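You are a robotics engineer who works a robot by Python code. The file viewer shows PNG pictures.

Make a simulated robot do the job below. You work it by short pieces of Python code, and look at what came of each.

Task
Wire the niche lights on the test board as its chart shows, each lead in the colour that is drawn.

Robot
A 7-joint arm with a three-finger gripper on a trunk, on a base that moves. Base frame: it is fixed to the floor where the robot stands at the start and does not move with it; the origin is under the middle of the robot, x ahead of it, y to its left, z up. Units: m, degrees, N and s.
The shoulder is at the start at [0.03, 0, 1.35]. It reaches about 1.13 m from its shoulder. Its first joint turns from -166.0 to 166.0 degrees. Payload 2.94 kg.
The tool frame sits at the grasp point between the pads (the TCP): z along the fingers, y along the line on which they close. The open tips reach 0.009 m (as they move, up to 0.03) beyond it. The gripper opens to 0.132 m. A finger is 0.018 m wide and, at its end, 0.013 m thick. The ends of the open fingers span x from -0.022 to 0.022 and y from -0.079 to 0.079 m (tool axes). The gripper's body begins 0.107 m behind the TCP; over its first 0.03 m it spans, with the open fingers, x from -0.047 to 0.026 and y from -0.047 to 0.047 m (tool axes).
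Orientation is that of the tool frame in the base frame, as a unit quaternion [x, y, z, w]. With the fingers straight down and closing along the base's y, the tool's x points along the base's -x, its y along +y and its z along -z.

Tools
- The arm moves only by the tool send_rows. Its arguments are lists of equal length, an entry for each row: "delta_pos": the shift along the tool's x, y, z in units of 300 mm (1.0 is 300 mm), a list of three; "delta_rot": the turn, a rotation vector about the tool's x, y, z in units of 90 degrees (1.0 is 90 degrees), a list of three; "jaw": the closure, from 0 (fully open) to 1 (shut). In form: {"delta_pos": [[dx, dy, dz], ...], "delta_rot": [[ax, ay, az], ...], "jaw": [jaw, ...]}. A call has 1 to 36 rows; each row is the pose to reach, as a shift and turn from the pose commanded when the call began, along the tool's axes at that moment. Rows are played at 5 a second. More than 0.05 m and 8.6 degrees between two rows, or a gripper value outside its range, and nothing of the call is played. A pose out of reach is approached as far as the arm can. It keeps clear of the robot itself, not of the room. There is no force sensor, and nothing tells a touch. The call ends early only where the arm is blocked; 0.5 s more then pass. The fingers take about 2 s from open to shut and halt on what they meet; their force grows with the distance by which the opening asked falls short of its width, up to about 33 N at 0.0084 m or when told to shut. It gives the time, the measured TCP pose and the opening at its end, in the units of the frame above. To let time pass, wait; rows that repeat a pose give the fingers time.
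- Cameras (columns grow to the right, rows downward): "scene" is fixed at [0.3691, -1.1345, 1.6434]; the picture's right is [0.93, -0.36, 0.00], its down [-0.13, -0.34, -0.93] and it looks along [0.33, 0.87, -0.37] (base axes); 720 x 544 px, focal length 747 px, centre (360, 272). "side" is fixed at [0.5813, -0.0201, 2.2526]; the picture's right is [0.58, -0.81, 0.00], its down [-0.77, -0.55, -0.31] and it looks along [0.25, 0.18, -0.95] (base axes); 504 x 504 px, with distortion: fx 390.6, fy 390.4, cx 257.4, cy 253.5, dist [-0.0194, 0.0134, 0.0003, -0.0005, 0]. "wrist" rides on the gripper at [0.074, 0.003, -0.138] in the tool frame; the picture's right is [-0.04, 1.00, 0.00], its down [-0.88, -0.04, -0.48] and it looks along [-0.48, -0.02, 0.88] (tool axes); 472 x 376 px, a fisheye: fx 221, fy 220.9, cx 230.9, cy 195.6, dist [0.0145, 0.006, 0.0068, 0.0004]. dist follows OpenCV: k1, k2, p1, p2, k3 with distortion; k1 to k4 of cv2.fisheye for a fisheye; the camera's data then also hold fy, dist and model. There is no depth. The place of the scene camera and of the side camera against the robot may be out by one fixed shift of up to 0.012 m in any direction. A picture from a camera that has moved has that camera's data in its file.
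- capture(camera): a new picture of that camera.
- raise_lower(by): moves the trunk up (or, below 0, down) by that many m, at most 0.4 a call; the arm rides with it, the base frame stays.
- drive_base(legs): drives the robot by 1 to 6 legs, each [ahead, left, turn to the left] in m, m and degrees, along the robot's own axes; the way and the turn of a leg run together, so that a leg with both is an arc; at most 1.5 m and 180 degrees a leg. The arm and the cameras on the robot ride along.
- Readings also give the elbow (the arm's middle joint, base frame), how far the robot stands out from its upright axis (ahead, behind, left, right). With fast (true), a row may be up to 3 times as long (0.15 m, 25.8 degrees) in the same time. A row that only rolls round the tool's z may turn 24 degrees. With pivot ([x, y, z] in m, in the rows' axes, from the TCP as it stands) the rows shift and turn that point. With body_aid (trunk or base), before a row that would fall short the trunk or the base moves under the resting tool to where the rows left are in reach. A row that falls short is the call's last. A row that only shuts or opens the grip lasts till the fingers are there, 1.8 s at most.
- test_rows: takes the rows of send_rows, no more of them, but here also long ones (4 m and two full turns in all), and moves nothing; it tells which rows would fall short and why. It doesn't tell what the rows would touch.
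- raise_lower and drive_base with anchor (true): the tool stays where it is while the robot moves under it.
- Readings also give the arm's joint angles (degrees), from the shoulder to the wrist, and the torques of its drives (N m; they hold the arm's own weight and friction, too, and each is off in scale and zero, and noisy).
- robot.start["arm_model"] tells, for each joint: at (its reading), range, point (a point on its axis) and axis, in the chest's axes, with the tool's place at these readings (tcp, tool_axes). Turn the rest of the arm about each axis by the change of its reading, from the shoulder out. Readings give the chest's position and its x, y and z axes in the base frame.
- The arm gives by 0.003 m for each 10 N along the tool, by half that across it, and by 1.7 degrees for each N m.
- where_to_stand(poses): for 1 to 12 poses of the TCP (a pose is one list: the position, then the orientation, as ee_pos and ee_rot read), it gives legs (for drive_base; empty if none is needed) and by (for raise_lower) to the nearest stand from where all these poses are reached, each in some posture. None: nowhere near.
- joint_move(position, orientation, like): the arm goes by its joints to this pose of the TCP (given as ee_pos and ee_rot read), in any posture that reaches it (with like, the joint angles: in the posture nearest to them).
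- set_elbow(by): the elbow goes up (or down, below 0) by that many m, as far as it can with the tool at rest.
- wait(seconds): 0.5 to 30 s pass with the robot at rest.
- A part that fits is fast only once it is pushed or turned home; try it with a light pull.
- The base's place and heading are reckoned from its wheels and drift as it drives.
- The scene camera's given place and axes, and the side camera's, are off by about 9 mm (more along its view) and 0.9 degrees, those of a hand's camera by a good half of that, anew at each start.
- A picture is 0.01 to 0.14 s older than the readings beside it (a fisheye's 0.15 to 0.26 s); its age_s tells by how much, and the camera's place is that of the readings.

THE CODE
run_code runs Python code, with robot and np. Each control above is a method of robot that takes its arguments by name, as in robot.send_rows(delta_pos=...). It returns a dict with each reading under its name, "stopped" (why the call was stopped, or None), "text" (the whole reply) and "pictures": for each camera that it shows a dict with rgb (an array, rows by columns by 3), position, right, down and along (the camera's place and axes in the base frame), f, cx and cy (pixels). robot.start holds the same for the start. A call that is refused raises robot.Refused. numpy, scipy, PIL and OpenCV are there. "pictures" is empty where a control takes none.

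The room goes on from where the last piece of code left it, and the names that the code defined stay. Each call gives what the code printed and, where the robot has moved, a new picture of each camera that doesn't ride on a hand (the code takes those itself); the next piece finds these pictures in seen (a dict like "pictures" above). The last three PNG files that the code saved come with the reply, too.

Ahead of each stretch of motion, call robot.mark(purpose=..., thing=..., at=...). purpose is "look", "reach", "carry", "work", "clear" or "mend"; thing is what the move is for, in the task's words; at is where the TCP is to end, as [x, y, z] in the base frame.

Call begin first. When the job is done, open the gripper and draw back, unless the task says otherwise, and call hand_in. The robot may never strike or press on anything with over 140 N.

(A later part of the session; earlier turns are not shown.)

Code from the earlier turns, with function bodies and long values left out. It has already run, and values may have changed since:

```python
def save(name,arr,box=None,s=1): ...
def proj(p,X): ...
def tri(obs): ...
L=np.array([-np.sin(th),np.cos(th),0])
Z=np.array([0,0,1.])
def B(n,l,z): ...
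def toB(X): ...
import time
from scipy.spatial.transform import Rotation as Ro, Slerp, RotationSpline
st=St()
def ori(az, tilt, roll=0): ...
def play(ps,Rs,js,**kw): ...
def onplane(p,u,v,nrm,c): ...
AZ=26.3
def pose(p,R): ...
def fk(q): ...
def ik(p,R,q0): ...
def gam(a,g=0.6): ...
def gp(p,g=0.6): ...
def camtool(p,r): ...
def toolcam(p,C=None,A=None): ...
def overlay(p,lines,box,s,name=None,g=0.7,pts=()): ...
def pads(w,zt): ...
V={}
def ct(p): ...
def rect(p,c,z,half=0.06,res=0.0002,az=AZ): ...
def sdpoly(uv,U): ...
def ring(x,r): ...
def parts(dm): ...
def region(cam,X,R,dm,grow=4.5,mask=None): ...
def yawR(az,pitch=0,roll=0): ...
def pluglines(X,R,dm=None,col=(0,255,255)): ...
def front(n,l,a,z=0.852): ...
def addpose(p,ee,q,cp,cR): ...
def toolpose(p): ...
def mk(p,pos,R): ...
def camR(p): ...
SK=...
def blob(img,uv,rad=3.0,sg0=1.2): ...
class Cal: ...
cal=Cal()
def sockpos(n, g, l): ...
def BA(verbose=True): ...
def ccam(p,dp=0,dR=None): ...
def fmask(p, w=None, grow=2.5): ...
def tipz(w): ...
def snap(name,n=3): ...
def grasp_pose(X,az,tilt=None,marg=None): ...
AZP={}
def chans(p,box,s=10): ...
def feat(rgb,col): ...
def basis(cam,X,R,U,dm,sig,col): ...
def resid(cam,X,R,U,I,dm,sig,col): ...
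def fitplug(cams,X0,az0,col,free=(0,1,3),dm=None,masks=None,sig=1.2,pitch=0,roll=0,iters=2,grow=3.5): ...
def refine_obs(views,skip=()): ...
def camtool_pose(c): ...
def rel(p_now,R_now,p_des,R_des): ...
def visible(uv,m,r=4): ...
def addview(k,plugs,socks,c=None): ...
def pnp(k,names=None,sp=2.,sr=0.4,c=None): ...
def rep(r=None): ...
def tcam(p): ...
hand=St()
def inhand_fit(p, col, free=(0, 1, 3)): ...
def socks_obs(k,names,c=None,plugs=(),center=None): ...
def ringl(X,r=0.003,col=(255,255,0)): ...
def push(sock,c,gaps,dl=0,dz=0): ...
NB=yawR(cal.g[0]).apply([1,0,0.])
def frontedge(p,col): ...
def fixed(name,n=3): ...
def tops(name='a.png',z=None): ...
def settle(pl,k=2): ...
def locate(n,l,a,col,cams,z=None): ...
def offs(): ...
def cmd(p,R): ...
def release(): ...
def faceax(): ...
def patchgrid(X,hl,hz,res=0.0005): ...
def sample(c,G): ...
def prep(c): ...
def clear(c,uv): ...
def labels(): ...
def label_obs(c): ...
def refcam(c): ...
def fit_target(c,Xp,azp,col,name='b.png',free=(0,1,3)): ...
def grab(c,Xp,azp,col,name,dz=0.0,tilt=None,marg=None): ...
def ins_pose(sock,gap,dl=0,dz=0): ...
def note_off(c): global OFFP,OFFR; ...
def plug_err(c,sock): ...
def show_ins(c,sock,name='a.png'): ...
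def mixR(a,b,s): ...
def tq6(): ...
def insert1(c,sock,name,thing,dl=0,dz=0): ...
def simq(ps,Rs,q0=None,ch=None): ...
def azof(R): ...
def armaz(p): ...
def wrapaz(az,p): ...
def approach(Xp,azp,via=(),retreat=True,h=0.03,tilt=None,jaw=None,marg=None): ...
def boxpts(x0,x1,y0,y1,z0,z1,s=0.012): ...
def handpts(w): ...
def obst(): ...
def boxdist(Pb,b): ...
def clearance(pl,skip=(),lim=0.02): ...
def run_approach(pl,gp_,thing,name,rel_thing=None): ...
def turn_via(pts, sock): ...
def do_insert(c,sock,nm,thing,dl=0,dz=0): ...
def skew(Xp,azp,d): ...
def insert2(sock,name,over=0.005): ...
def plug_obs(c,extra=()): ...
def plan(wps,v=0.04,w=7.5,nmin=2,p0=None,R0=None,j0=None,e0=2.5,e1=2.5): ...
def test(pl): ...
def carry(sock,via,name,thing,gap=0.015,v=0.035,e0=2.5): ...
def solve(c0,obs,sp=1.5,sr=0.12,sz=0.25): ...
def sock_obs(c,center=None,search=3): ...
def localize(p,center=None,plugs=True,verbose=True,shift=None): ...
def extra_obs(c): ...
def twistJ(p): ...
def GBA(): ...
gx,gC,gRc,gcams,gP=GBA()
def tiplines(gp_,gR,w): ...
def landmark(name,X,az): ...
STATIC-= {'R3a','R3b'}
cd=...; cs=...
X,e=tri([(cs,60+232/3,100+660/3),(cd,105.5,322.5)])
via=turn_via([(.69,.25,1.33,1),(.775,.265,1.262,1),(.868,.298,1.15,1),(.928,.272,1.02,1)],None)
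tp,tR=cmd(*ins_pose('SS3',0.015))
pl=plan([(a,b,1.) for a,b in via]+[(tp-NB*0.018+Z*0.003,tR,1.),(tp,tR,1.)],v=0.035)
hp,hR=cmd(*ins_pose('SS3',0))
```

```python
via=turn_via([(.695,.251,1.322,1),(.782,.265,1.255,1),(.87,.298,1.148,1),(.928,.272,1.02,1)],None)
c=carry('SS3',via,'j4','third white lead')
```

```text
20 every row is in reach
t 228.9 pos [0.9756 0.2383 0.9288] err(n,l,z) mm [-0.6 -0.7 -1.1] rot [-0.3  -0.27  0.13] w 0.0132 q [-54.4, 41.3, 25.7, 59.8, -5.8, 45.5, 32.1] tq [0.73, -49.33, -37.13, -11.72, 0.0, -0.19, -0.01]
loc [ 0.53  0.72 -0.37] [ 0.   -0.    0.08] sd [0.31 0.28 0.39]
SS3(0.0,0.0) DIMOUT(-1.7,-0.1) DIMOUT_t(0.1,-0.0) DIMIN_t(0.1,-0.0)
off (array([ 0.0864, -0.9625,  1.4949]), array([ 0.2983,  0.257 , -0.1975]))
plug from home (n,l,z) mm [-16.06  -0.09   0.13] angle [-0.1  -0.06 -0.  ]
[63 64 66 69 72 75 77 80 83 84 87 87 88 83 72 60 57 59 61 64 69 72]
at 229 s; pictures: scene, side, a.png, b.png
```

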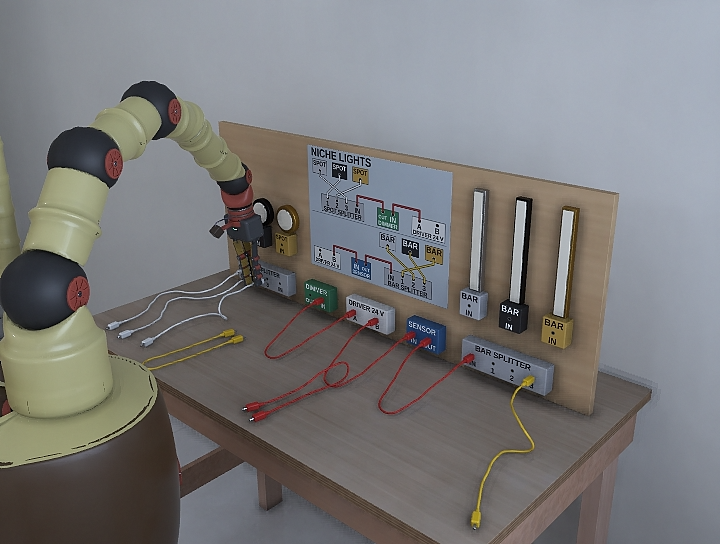

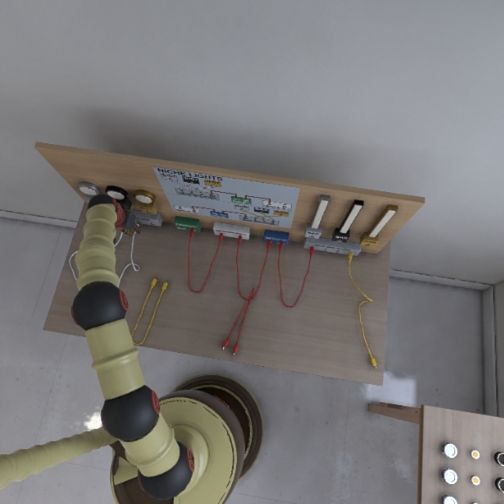

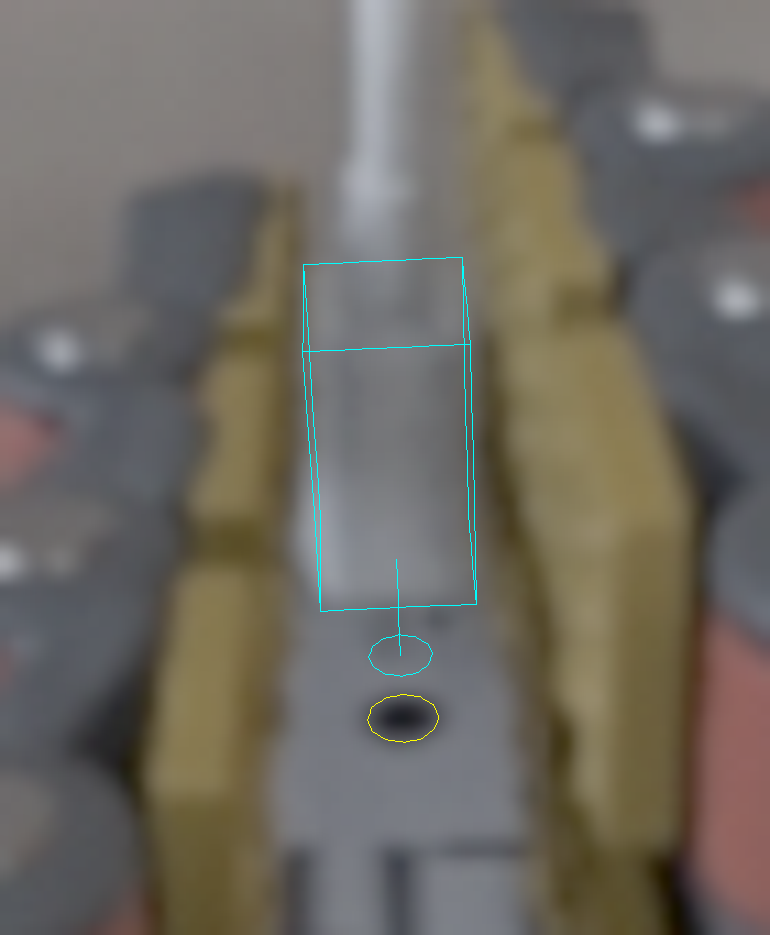

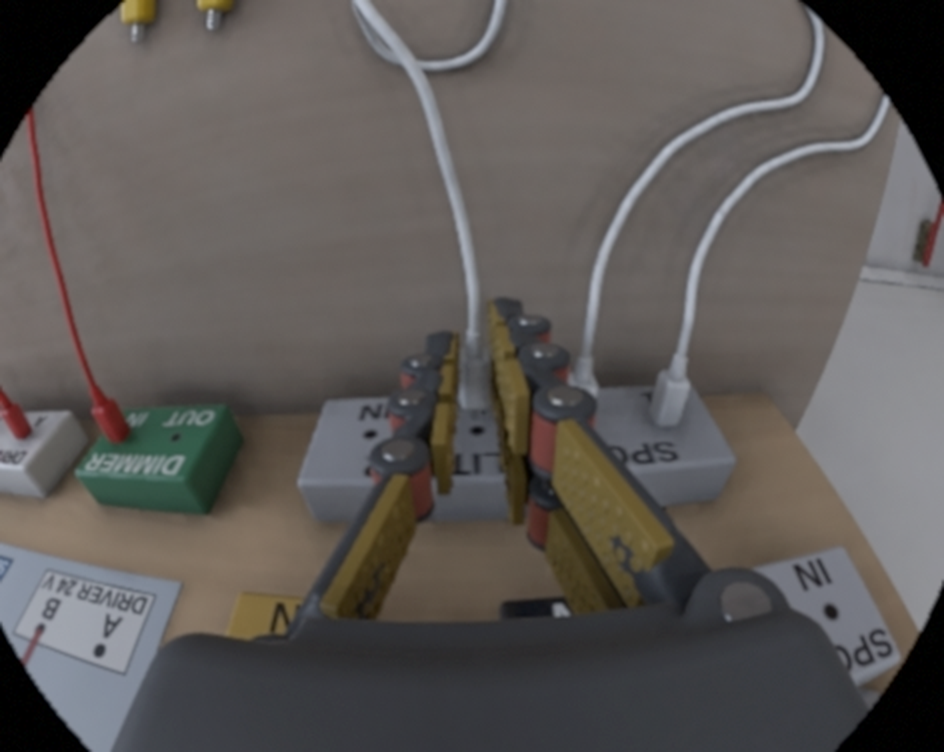

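```python
print({k:np.round(proj(c,cal.P[k]),2) for k in('SSIN','spS','DIMOUT','SS3')})
overlay(c,[],(170,200,200,230),25,'a.png',pts=[(cal.P['SSIN'],(0,255,255))])
overlay(c,[],(400,290,430,320),25,'b.png',pts=[(cal.P['spS'],(0,255,255))])
```

```text
{'SSIN': array([184.93, 216.7 ]), 'spS': array([413.72, 304.71]), 'DIMOUT': array([ 89.1, 218.3]), 'SS3': array([238.15, 214.79])}
at 229 s; pictures: a.png, b.png
```

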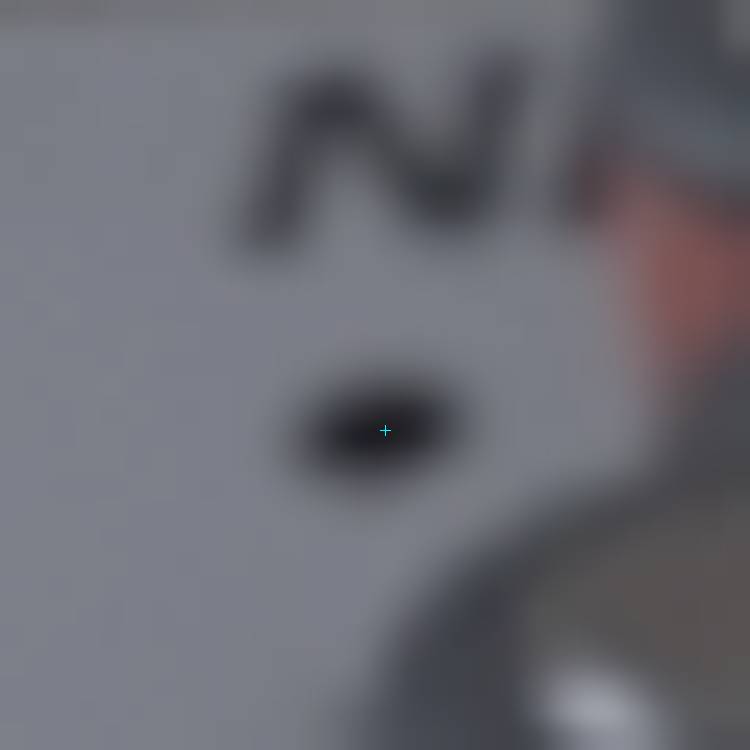

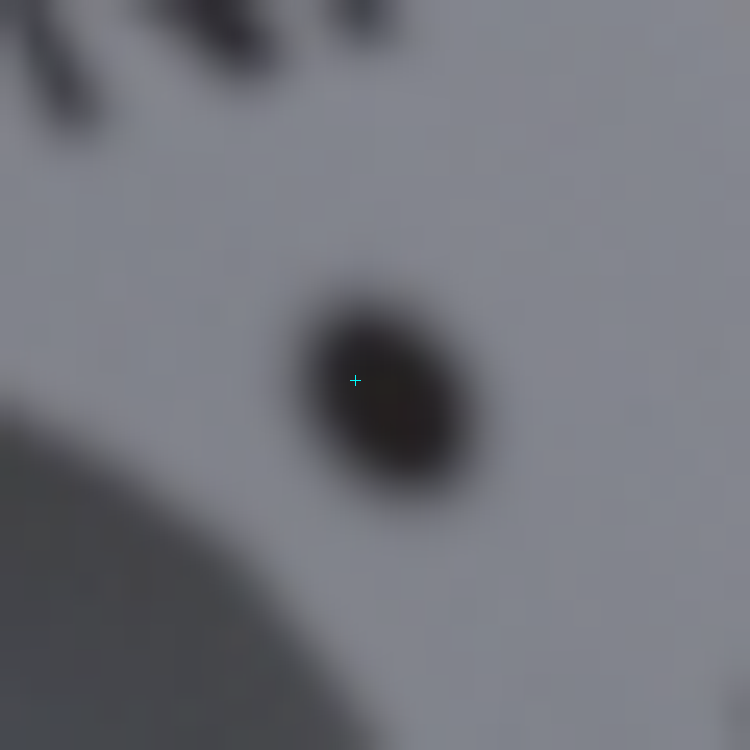

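```python
def sockblob(c,n):
    uv=proj(c,cal.P[n]);rp=0.003*221/np.linalg.norm(cal.P[n]-c['position'])
    return blob(c['rgb'],blob(c['rgb'],uv,rp+1.5,rp*0.7),rp+1.2,rp*0.7)
obs=[o for o in c['obs'] if o[0]!='DIMOUT']+[(n,cal.P[n],sockblob(c,n),s) for n,s in(('SSIN',.2),('spS',.5))]
c2,x,sd,e=solve(prep(ccam(V['j4'])),obs);print(np.round(toB(x[:3]),2),np.round(x[3:],2),sd,[(o[0],np.round(ee,2)) for o,ee in zip(obs,e)]);plug_err(c2,'SS3')
print({k:np.round(toB(cal.P[k]),4) for k in SK})
print({k:np.round(toB(gP[k]),4) for k in SK if k in gP})
```

```text
[ 0.95  0.86 -0.83] [-0.12 -0.04 -0.06] [0.2191 0.202  0.2689 0.0878 0.1053 0.0948] [('SS3', array([-0.02,  0.  ])), ('DIMOUT_t', array([ 0.14, -0.06])), ('DIMIN_t', array([ 0.06, -0.07])), ('SSIN', array([-0.1 ,  0.03])), ('spS', array([0.56, 0.36]))]
plug from home (n,l,z) mm [-15.65  -0.08  -0.33] angle [-0.23 -0.04 -0.14]
{'SS1': array([1.0224, 0.3293, 0.9015]), 'SS2': array([1.0222, 0.2844, 0.9015]), 'SS3': array([1.0221, 0.2392, 0.9015]), 'SSIN': array([1.022 , 0.1892, 0.9015]), 'DIMOUT': array([1.0216, 0.0779, 0.9015]), 'DIMIN': array([1.0215, 0.0323, 0.9015]), 'A': array([ 1.0212, -0.0759,  0.9015]), 'B': array([ 1.0209, -0.146 ,  0.9015]), 'SENIN': array([ 1.0206, -0.2539,  0.9015]), 'SENOUT': array([ 1.0205, -0.2979,  0.9015]), 'BSIN': array([ 1.0201, -0.4112,  0.9015]), 'BS1': array([ 1.02  , -0.461 ,  0.9015]), 'BS2': array([ 1.0199, -0.506 ,  0.9015]), 'BS3': array([ 1.0197, -0.551 ,  0.9015]), 'spS': array([1.0225, 0.3641, 1.0115]), 'spB': array([1.0222, 0.2719, 1.0115]), 'spG': array([1.0219, 0.1745, 1.0115]), 'barS': array([ 1.0202, -0.3959,  1.0115]), 'barB': array([ 1.0199, -0.4899,  1.0115]), 'barG': array([ 1.0196, -0.5859,  1.0115])}
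{'SS1': array([1.0215, 0.3283, 0.9007]), 'SS2': array([1.0214, 0.2833, 0.9007]), 'SS3': array([1.0214, 0.2383, 0.9007]), 'SSIN': array([1.0213, 0.1883, 0.9007]), 'DIMOUT': array([1.0212, 0.0751, 0.9007]), 'DIMIN': array([1.0211, 0.0311, 0.9007]), 'A': array([ 1.021 , -0.0771,  0.9007]), 'B': array([ 1.0209, -0.1472,  0.9007]), 'SENIN': array([ 1.0208, -0.2553,  0.9007]), 'SENOUT': array([ 1.0207, -0.2994,  0.9007]), 'BSIN': array([ 1.0206, -0.4125,  0.9007]), 'BS1': array([ 1.0205, -0.4625,  0.9007]), 'BS2': array([ 1.0204, -0.5076,  0.9007]), 'BS3': array([ 1.0204, -0.5526,  0.9007]), 'spS': array([1.0215, 0.3629, 1.0109]), 'spB': array([1.0214, 0.2705, 1.0109]), 'spG': array([1.0213, 0.1733, 1.0109]), 'barS': array([ 1.0206, -0.3971,  1.0109]), 'barB': array([ 1.0205, -0.4914,  1.0109]), 'barG': array([ 1.0203, -0.5873,  1.0109])}
at 229 s; pictures: none, as the robot has not moved
```

```python
cal.P['DIMOUT']=cal.P['DIMOUT']-L*0.0016
c2=prep(c2);c2['obs']=obs
c=do_insert(c2,'SS3','j5','third white lead',dl=0.0002,dz=-0.0002)
cs,cd=tops('b.png')
```

```text
socket seen off by l,z -0.02 0.0
plug from home (n,l,z) mm [-15.65  -0.06  -0.33] angle [-0.23 -0.04 -0.14]
t 230.2 pos [0.9851 0.24   0.9289] err(n,l,z) mm [-1.7  0.9 -1.1] rot [-0.23  0.45  0.02] w 0.0132 q [-53.8, 43.3, 24.4, 57.7, -4.7, 47.3, 30.7] tq [2.89, -50.89, -39.78, -13.75, -0.64, -1.44, 0.0]
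dtq [ 2.2 -1.6 -2.6 -2.  -0.6 -1.2  0. ]
loc [ 0.24  0.11 -0.95] [-0.11 -0.04 -0.05] sd [0.11 0.2  0.12]
plug from home (n,l,z) mm [-6.83  0.49 -0.41] angle [ 0.05  0.68 -0.11]
[65 66 68 68 71 73 74 77 79 79 81 82 83 82 75 62 49 42 38 37 43 52]
t 231.1 pos [0.9908 0.2402 0.9295] err(n,l,z) mm [-6.   1.2 -0.5] rot [-0.25  0.92  0.13] w 0.0132 q [-53.5, 45.0, 23.4, 55.9, -4.2, 48.9, 29.9] tq [5.28, -52.94, -42.99, -16.82, -1.7, -4.06, 0.03]
dtq push [ 4.6 -3.6 -5.9 -5.1 -1.7 -3.9  0. ]
t 231.8 pos [0.9903 0.2402 0.9291] err(n,l,z) mm [ 2.   1.2 -0.9] rot [-0.1   0.06  0.16] w 0.0132 q [-53.7, 43.6, 24.3, 57.3, -4.8, 47.2, 30.6] tq [-0.43, -50.04, -35.89, -10.52, 0.13, 0.43, 0.02]
dtq pull [-1.2 -0.7  1.2  1.2  0.1  0.6  0. ]
loc [ 1.85 -0.26 -0.83] [-0.17 -0.02 -0.21] sd [0.11 0.2  0.12]
plug from home (n,l,z) mm [ 0.35  0.29 -0.33] angle [ 0.1   0.39 -0.15]
[66 66 67 68 69 71 73 75 78 80 82 84 84 80 68 55 48 47 49 52 54 54]
SEATED SS3
at 232 s; pictures: scene, side, a.png, b.png
```

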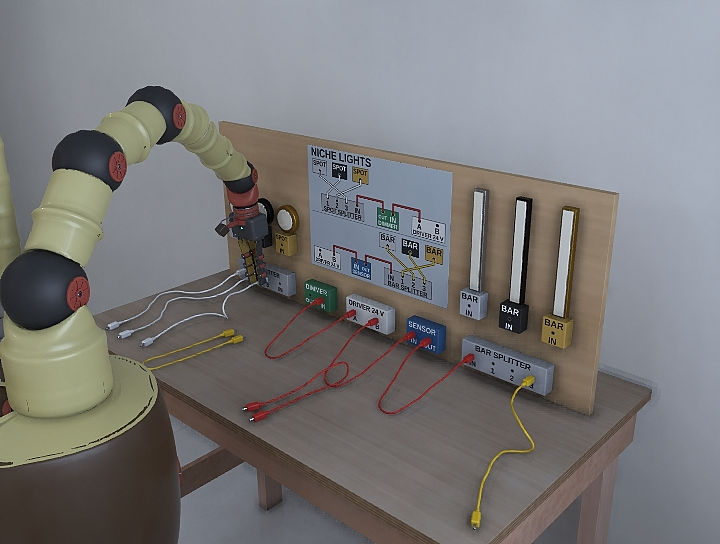

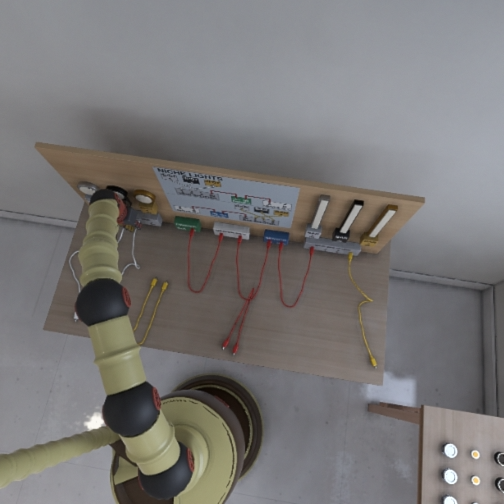

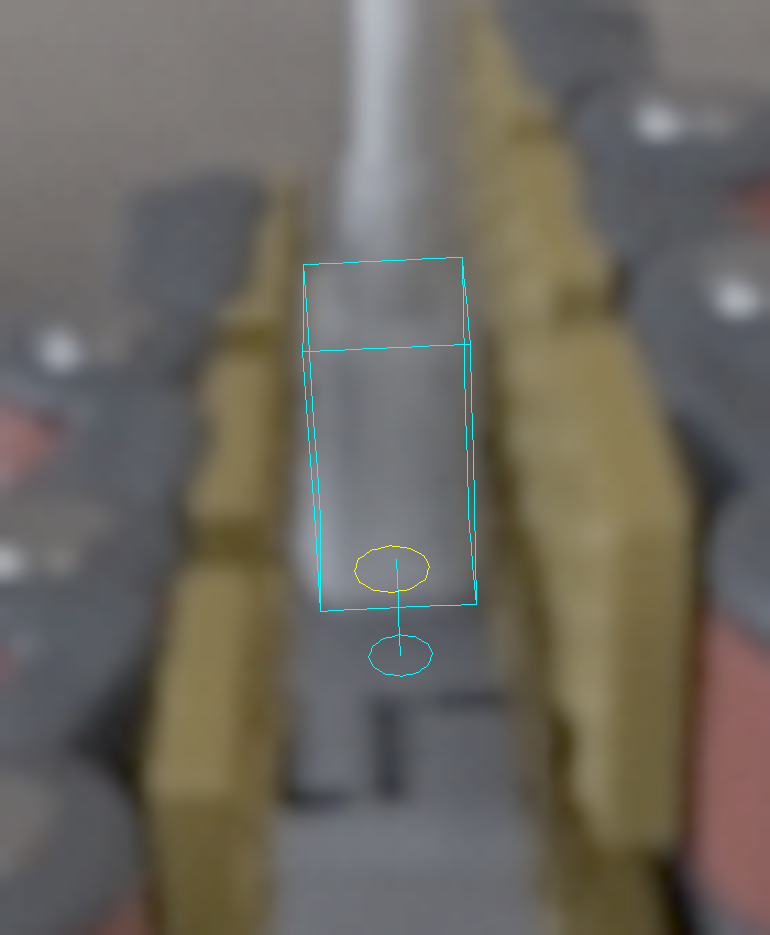

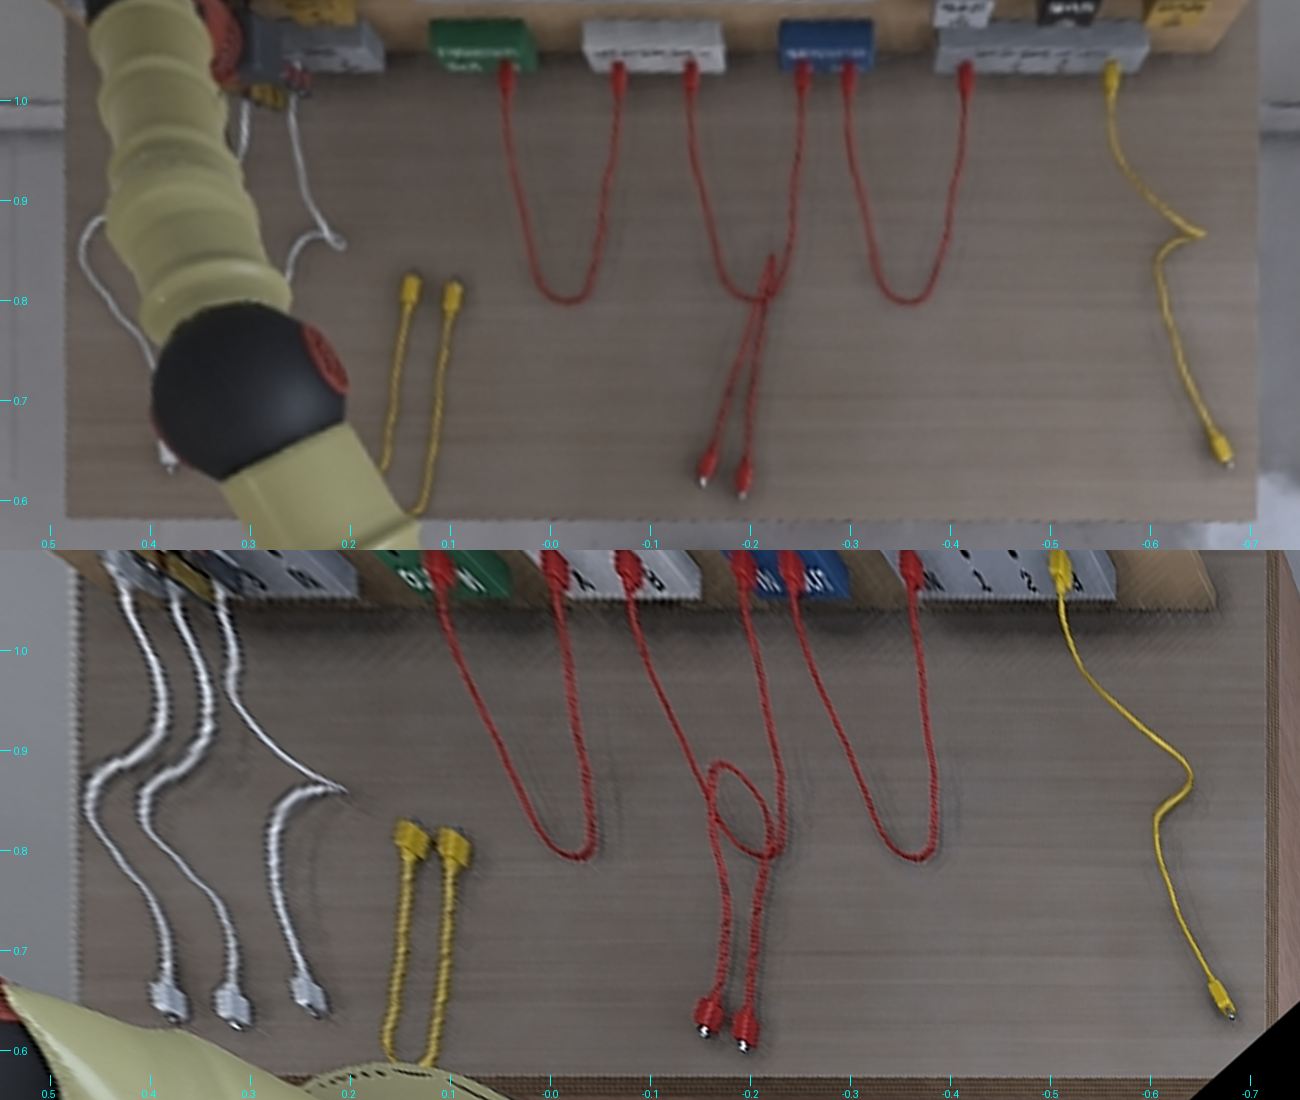

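```python
Xp,azp=locate(.810,.139,-11,'Y',[cs,cd]);print(toB(cal.P['Y2a']),AZP['Y2a']-AZ)
STATIC.discard('Y2a')
OFFP=B(-.001,-.002,.0015);OFFR=Ro.from_rotvec(B(.2,0,-.1),degrees=True)
pl,gp_,ok=approach(Xp,azp-1,via=[B(.90,.195,.975),B(.82,.152,.945)])
clearance(pl,skip=('table','plug SS3'))
```

```text
plug [0.8113 0.139  0.8535] -10.6 7.51
[0.8115 0.1395 0.8535] -11.38576780847782
10 every row is in reach
q end [[-54.3  15.   40.9  92.  -10.8  26.4  49.2   0. ]
 [-54.3  18.4  42.1  89.8 -12.1  24.1  50.4   0. ]]
clearance {'SS': (0.007, 0), 'spB': (0.0158, 0), 'spBlamp': (0.0103, 0), 'spG': (0.0183, 0), 'spGlamp': (0.0179, 0), 'plug SS2': (0.0091, 0)}
at 232 s; pictures: scene, side
```

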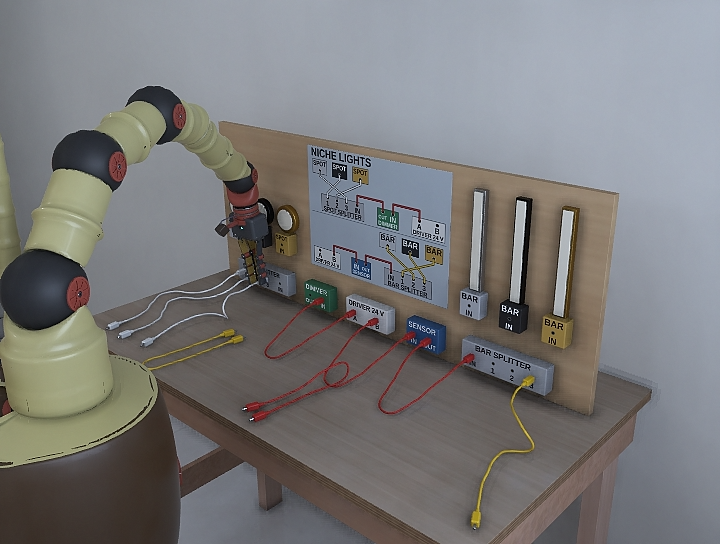

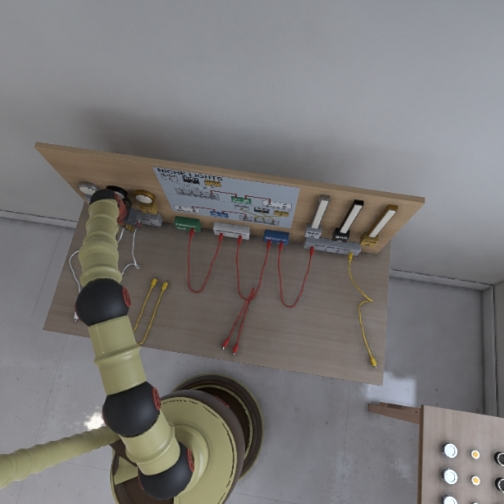

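```python
c=run_approach(pl,gp_,'second yellow lead','k1',rel_thing='third white lead')
Xp,azp=fit_target(c,Xp,azp,'Y')
```

```text
t 234.9 pos [0.7885 0.142  0.9114] err(n,l,z) mm [-1.8  0.7 -0.6] rot [-0.15 -0.24  0.08] w 0.0276 q [-55.1, 14.2, 41.5, 91.6, -11.9, 26.4, 50.9] tq [0.25, -35.42, -31.46, -8.04, -0.02, -0.1, -0.07]
loc [0. 0. 0.] [0. 0. 0.] sd [1.95 1.95 1.05]

off (array([ 2.3994, -0.5917,  0.9148]), array([ 0.2041,  0.306 , -0.0802]))
target moved [-6.  -1.3  0. ] -2.2 fit 3.84 [0. 0.]
at 235 s; pictures: scene, side, a.png, b.png
```

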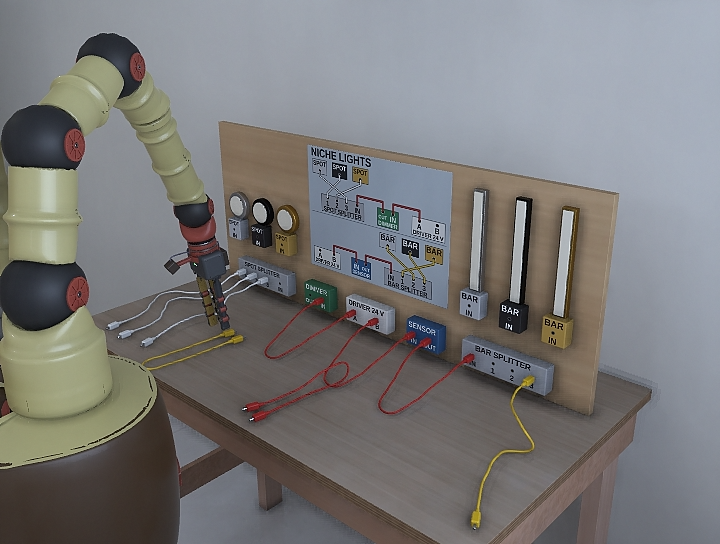

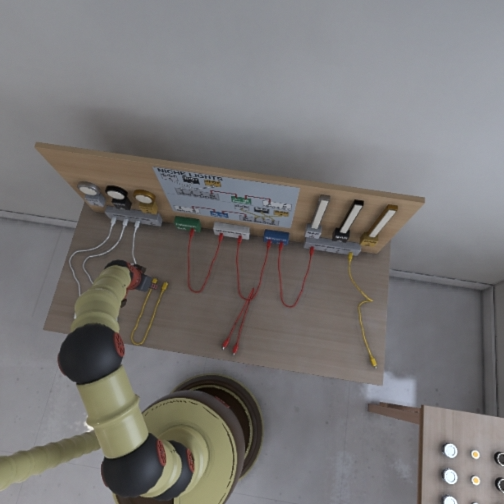

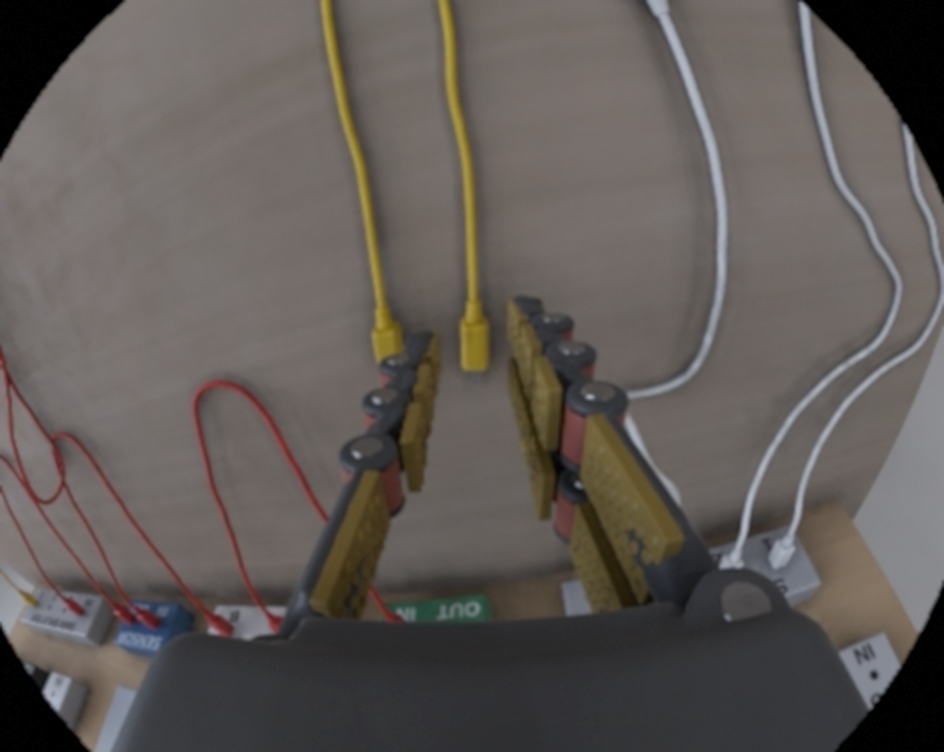

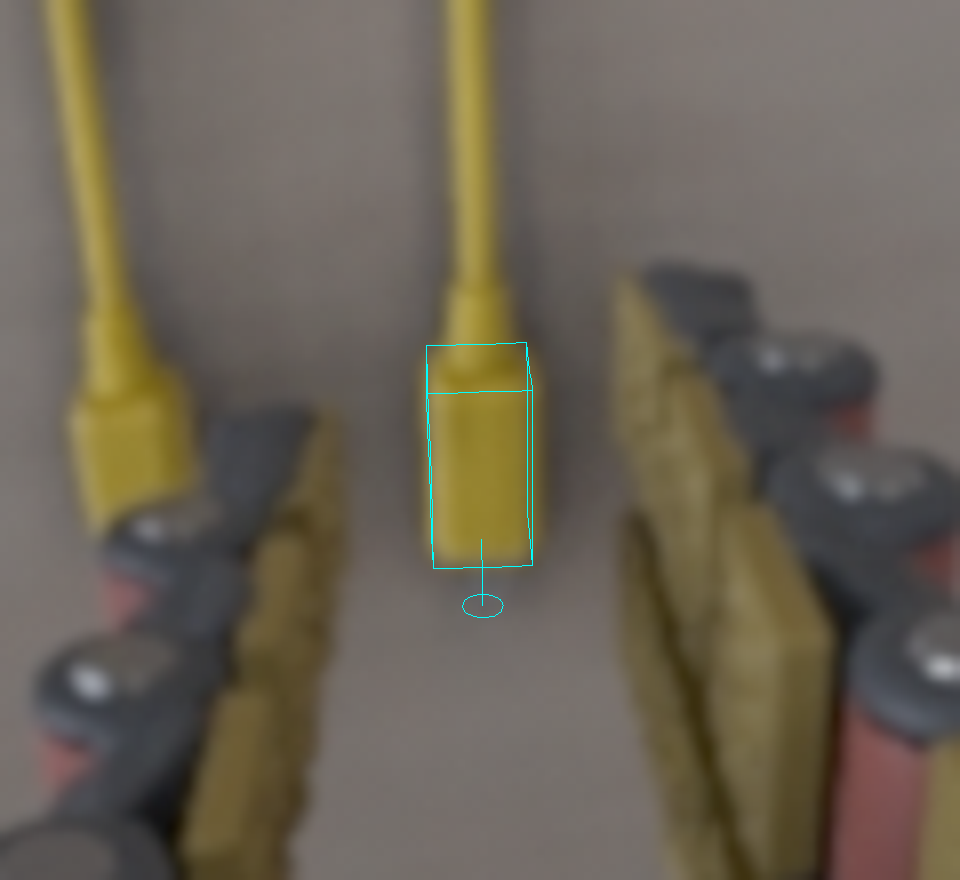

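```python
def rest():
    st.last=robot.wait(seconds=0.5)
rest();rep();p=snap('k1b',4);c=localize(p);note_off(c)
Xp,azp=locate(.810,.139,-11,'Y',[cs,cd])
Xp,azp=fit_target(c,Xp,azp,'Y')
```

```text
t 235.4 pos [0.7885 0.1422 0.9117] err(n,l,z) mm [-1.9  0.8 -0.3] rot [-0.12 -0.13  0.2 ] w 0.0276 q [-55.1, 14.3, 41.5, 91.5, -11.8, 26.6, 50.7] tq [0.59, -35.13, -31.63, -8.42, 0.0, -0.09, -0.04]
loc [0. 0. 0.] [0. 0. 0.] sd [1.95 1.95 1.05]

off (array([ 2.4495, -0.7463,  0.6441]), array([ 0.201 ,  0.2067, -0.1585]))
plug [0.8113 0.139  0.8535] -10.6 7.51
target moved [-1.3 -1.1  0. ] -2.4 fit 4.25 [0. 0.]
at 235 s; pictures: scene, side, b.png
```

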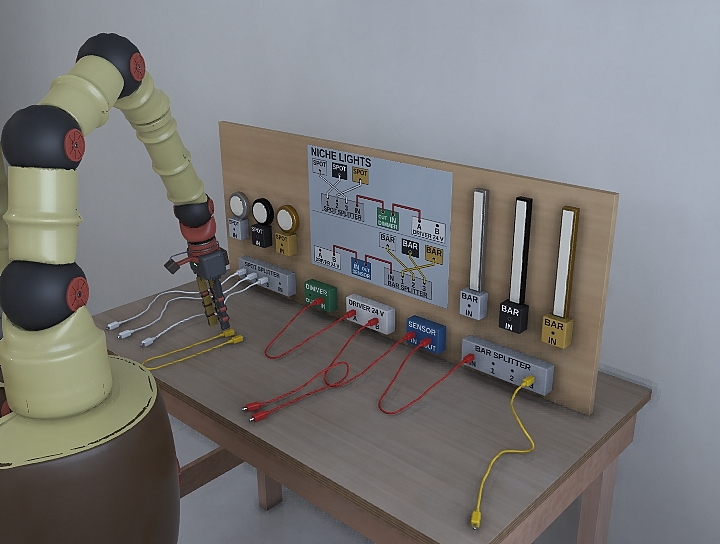

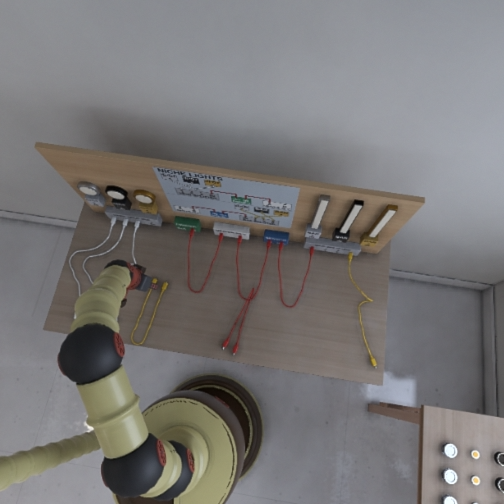

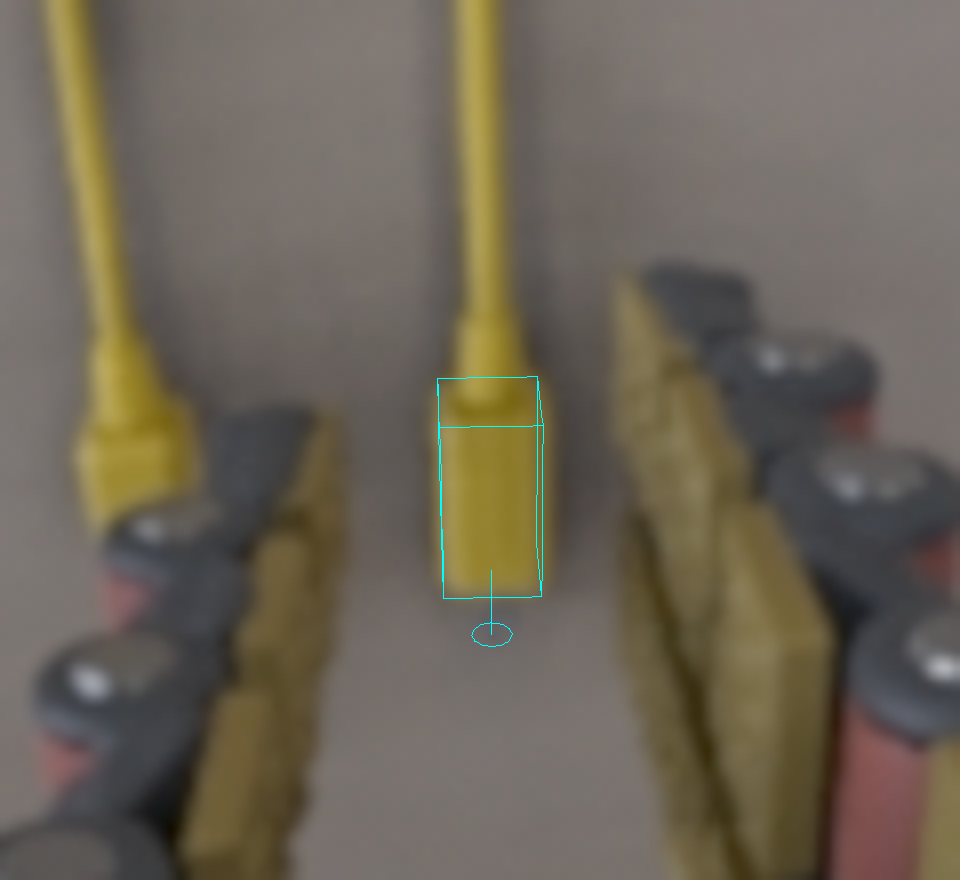

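```python
def run_approach(pl,gp_,thing,name,rel_thing=None):
    if rel_thing: robot.mark(purpose='clear',thing=rel_thing,at=(st.p+B(-0.008,0,0.028)).tolist());release()
    robot.mark(purpose='reach',thing=thing,at=gp_.tolist());play(*[x[:-1] for x in pl]);rest();rep();p=snap(name,4);c=localize(p);note_off(c);save('a.png',gam(p['rgb'],0.8),None,2);return c
c=grab(c,*skew(Xp,azp,0),'Y','k2',dz=-0.0005,marg=0.003)
```

```text
t 237.4 pos [0.7957 0.1433 0.8812] err(n,l,z) mm [-0.6  1.8  0.3] rot [-0.05 -0.1   0.06] w 0.0127 q [-54.7, 17.8, 42.4, 89.1, -12.2, 24.8, 52.4] tq [0.04, -36.05, -30.05, -7.62, -0.12, 0.02, -0.01]
loc [1.83 0.86 0.22] [ 0.   -0.    0.03] sd [0.79 0.31 0.98]
Y2b(-0.0,-0.0)
at grasp [3.59 1.35 0.71]
in hand [-21.5258  -2.1408  30.7086] yaw [179.9171  -7.8661 179.9286]
[68 70 73 74 75 75 76 77 78 78 74 65 48 28 12  5  4  4  4  5  5  5]
at 237 s; pictures: scene, side, a.png
```

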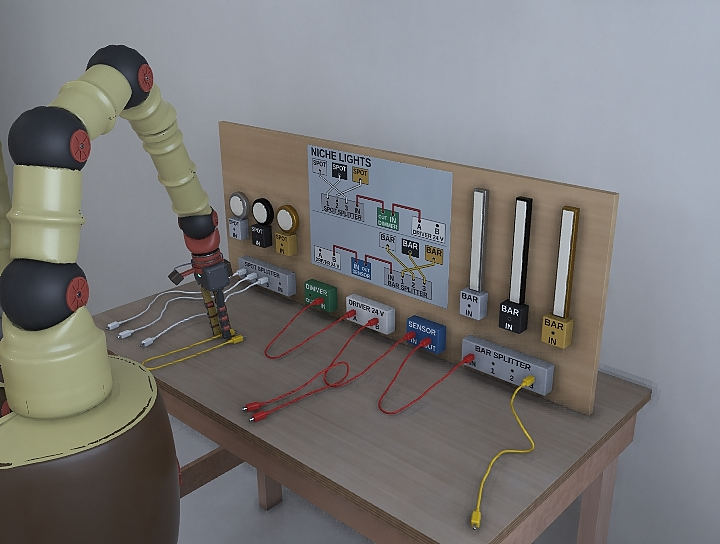

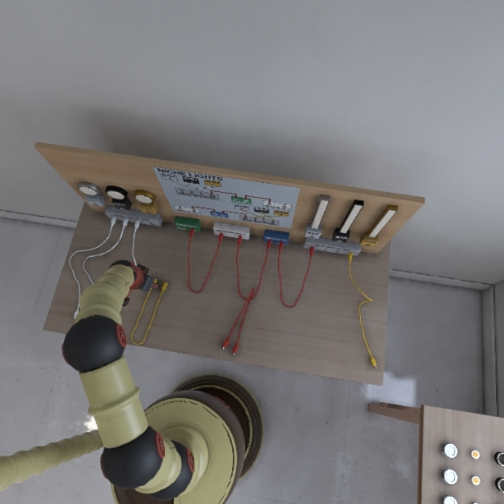

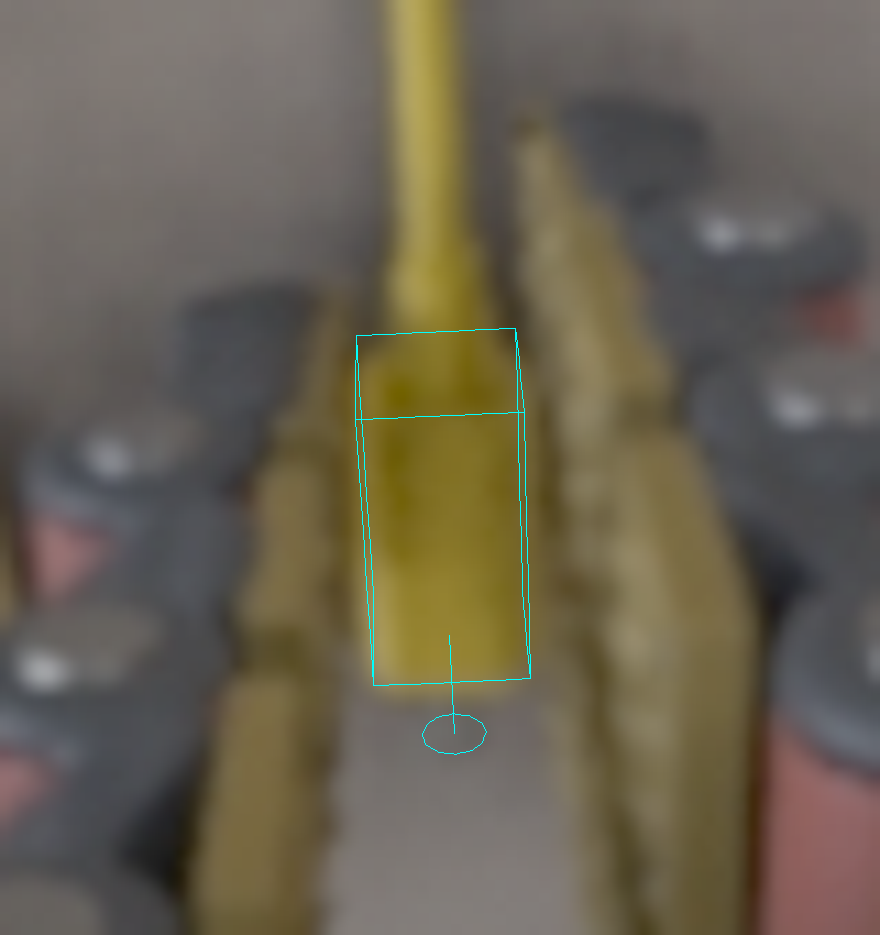

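```python
hand.X[0]=-0.0225;hand.X[2]=0.0308;STATIC.discard('Y2b')
via=turn_via([(.79,.14,.93,0.1),(.77,.125,1.12,.4),(.765,.105,1.30,.8),(.745,.04,1.385,1),(.70,-.2,1.39,1),(.685,-.52,1.37,1)],None)
pl=plan([(a,b,1.) for a,b in via],v=0.04,e0=2.5,e1=6.5)
if test(pl):
    robot.mark(purpose='carry',thing='second yellow lead',at=ins_pose('BS2',0)[0].tolist())
    play(*pl);rep();time.sleep(3.2)
    cs,cd=tops('b.png');save('a.png',gam(cs['rgb'],0.8),(330,150,600,544),3)
```

```text
30 every row is in reach
t 244.4 pos [ 0.6871 -0.5171  1.369 ] err(n,l,z) mm [-0.3  3.7 -1.6] rot [-0.13  0.01  0.22] w 0.0127 q [22.7, 4.8, 13.8, 74.4, 6.0, 81.8, -49.4] tq [0.43, -29.77, -30.71, -13.63, 0.25, -0.06, 0.01]
at 248 s; pictures: scene, side, b.png, a.png
```

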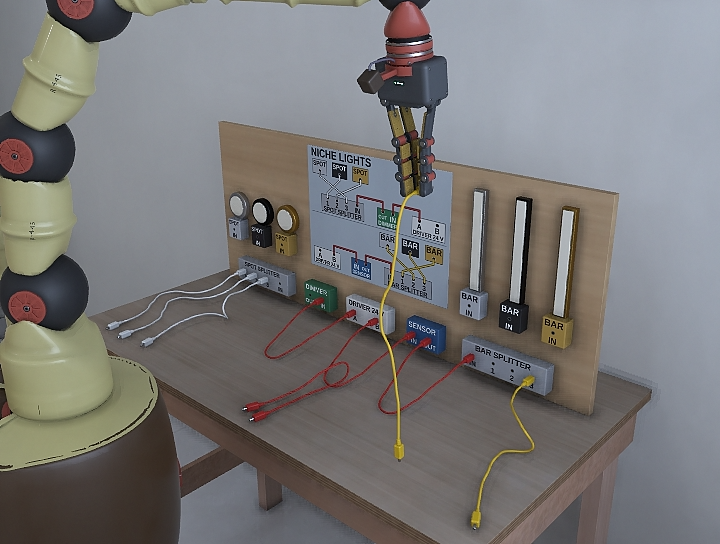

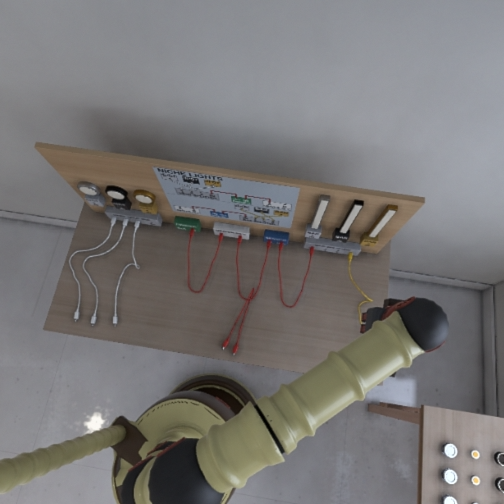

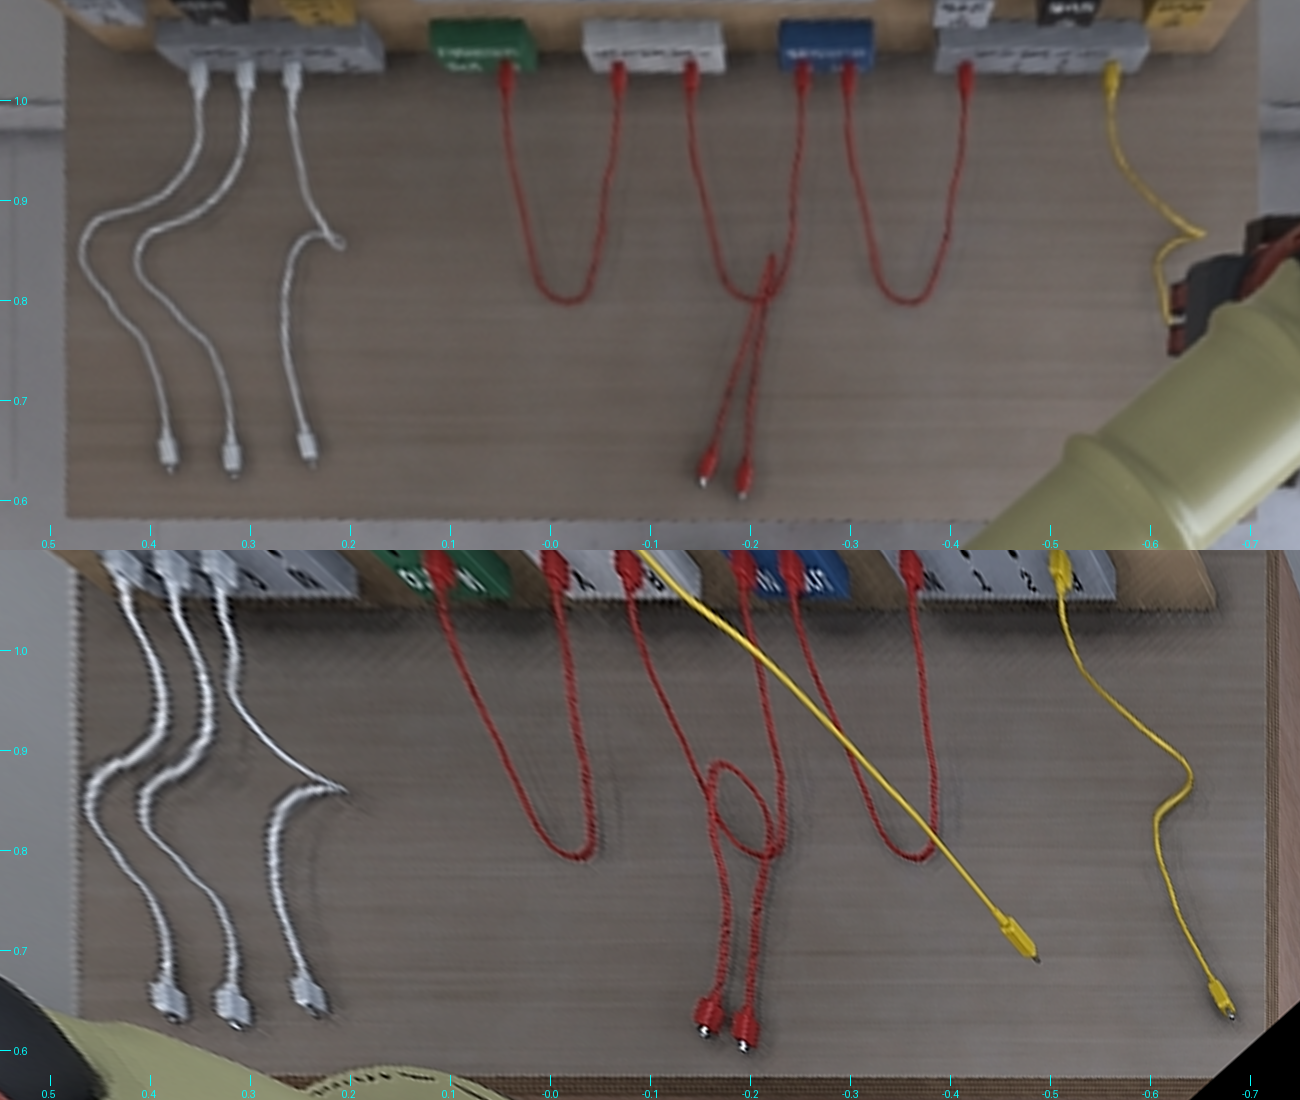

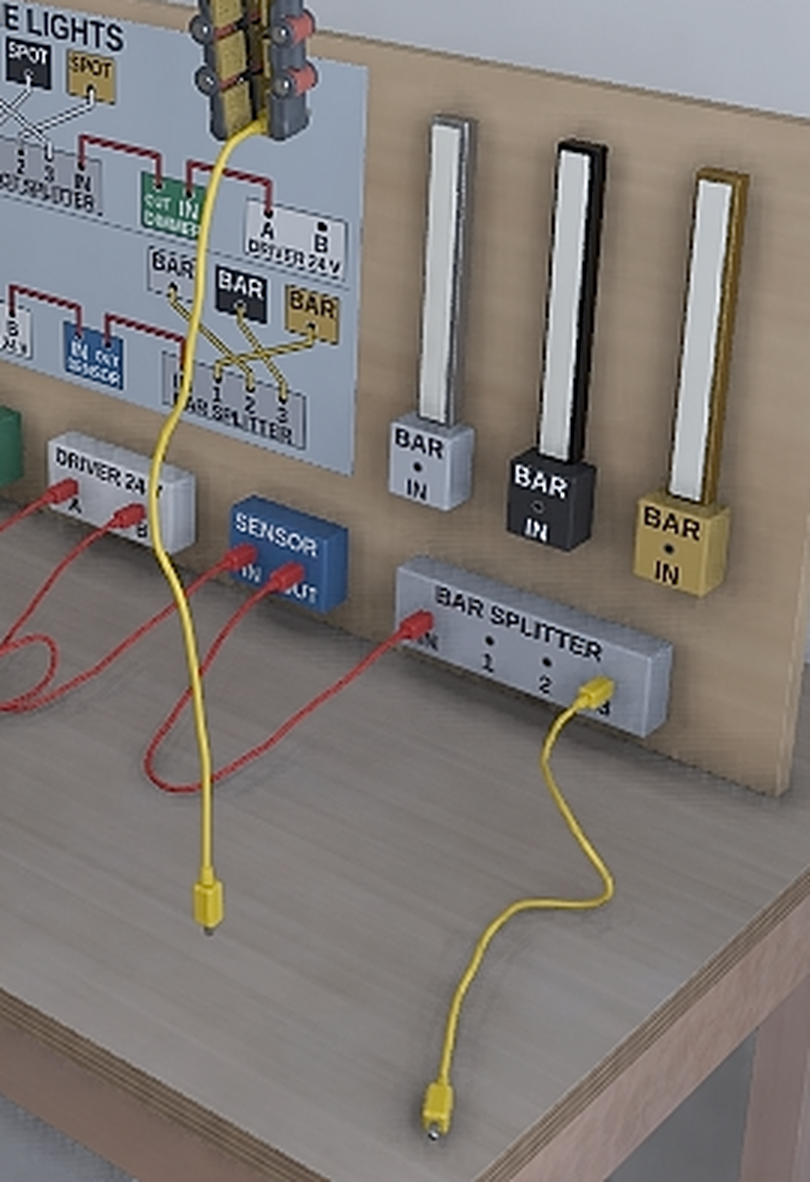

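```python
OFFP=B(.0007,-.002,.0003);OFFR=Ro.from_rotvec(B(.2,.1,0),degrees=True)
via=turn_via([(.695,-.521,1.324,1),(.782,-.525,1.256,1),(.87,-.525,1.148,1),(.928,-.513,1.02,1)],None)
tp,tR=cmd(*ins_pose('BS2',0.015))
pl=plan([(a,b,1.) for a,b in via]+[(tp-NB*0.018+Z*0.003,tR,1.),(tp,tR,1.)],v=0.035)
clearance(pl,skip=('table',))
hp,hR=cmd(*ins_pose('BS2',0));clearance(([hp],[hR],[1.]),skip=('table',))
c=carry('BS2',via,'k3','second yellow lead')
```

```text
clearance {'plug BS3': (0.0187, 17), 'BS': (0.0182, 17), 'barB': (0.0159, 17)}
clearance {'BS': (0.0032, 0), 'barB': (0.0104, 0), 'barBlamp': (0.0089, 0), 'barG': (0.0191, 0), 'plug BS3': (0.0167, 0)}
20 every row is in reach
t 252.6 pos [ 0.9786 -0.5052  0.9287] err(n,l,z) mm [ 0.6  2.1 -0.6] rot [-0.13 -0.02  0.06] w 0.0127 q [5.4, 47.5, 21.6, 53.5, 5.4, 50.5, -34.6] tq [0.69, -53.48, -37.63, -11.65, 0.2, -0.24, -0.03]
loc [-1.46 -0.38  0.07] [0.01 0.01 0.06] sd [0.4  0.18 0.44]
BS2(0.0,0.0) SENIN_t(-0.0,-0.0) SENOUT_t(0.0,0.0)
off (array([ 0.8596, -1.286 ,  0.504 ]), array([ 0.1485,  0.0368, -0.0487]))
plug from home (n,l,z) mm [-15.19  -0.67  -0.23] angle [0.05 0.06 0.05]
[ 44  44  45  46  48  50  52  54  55  56  54  45  28  11  -2  -8 -10 -10 -11 -10  -9  -8]
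at 253 s; pictures: scene, side, a.png, b.png
```

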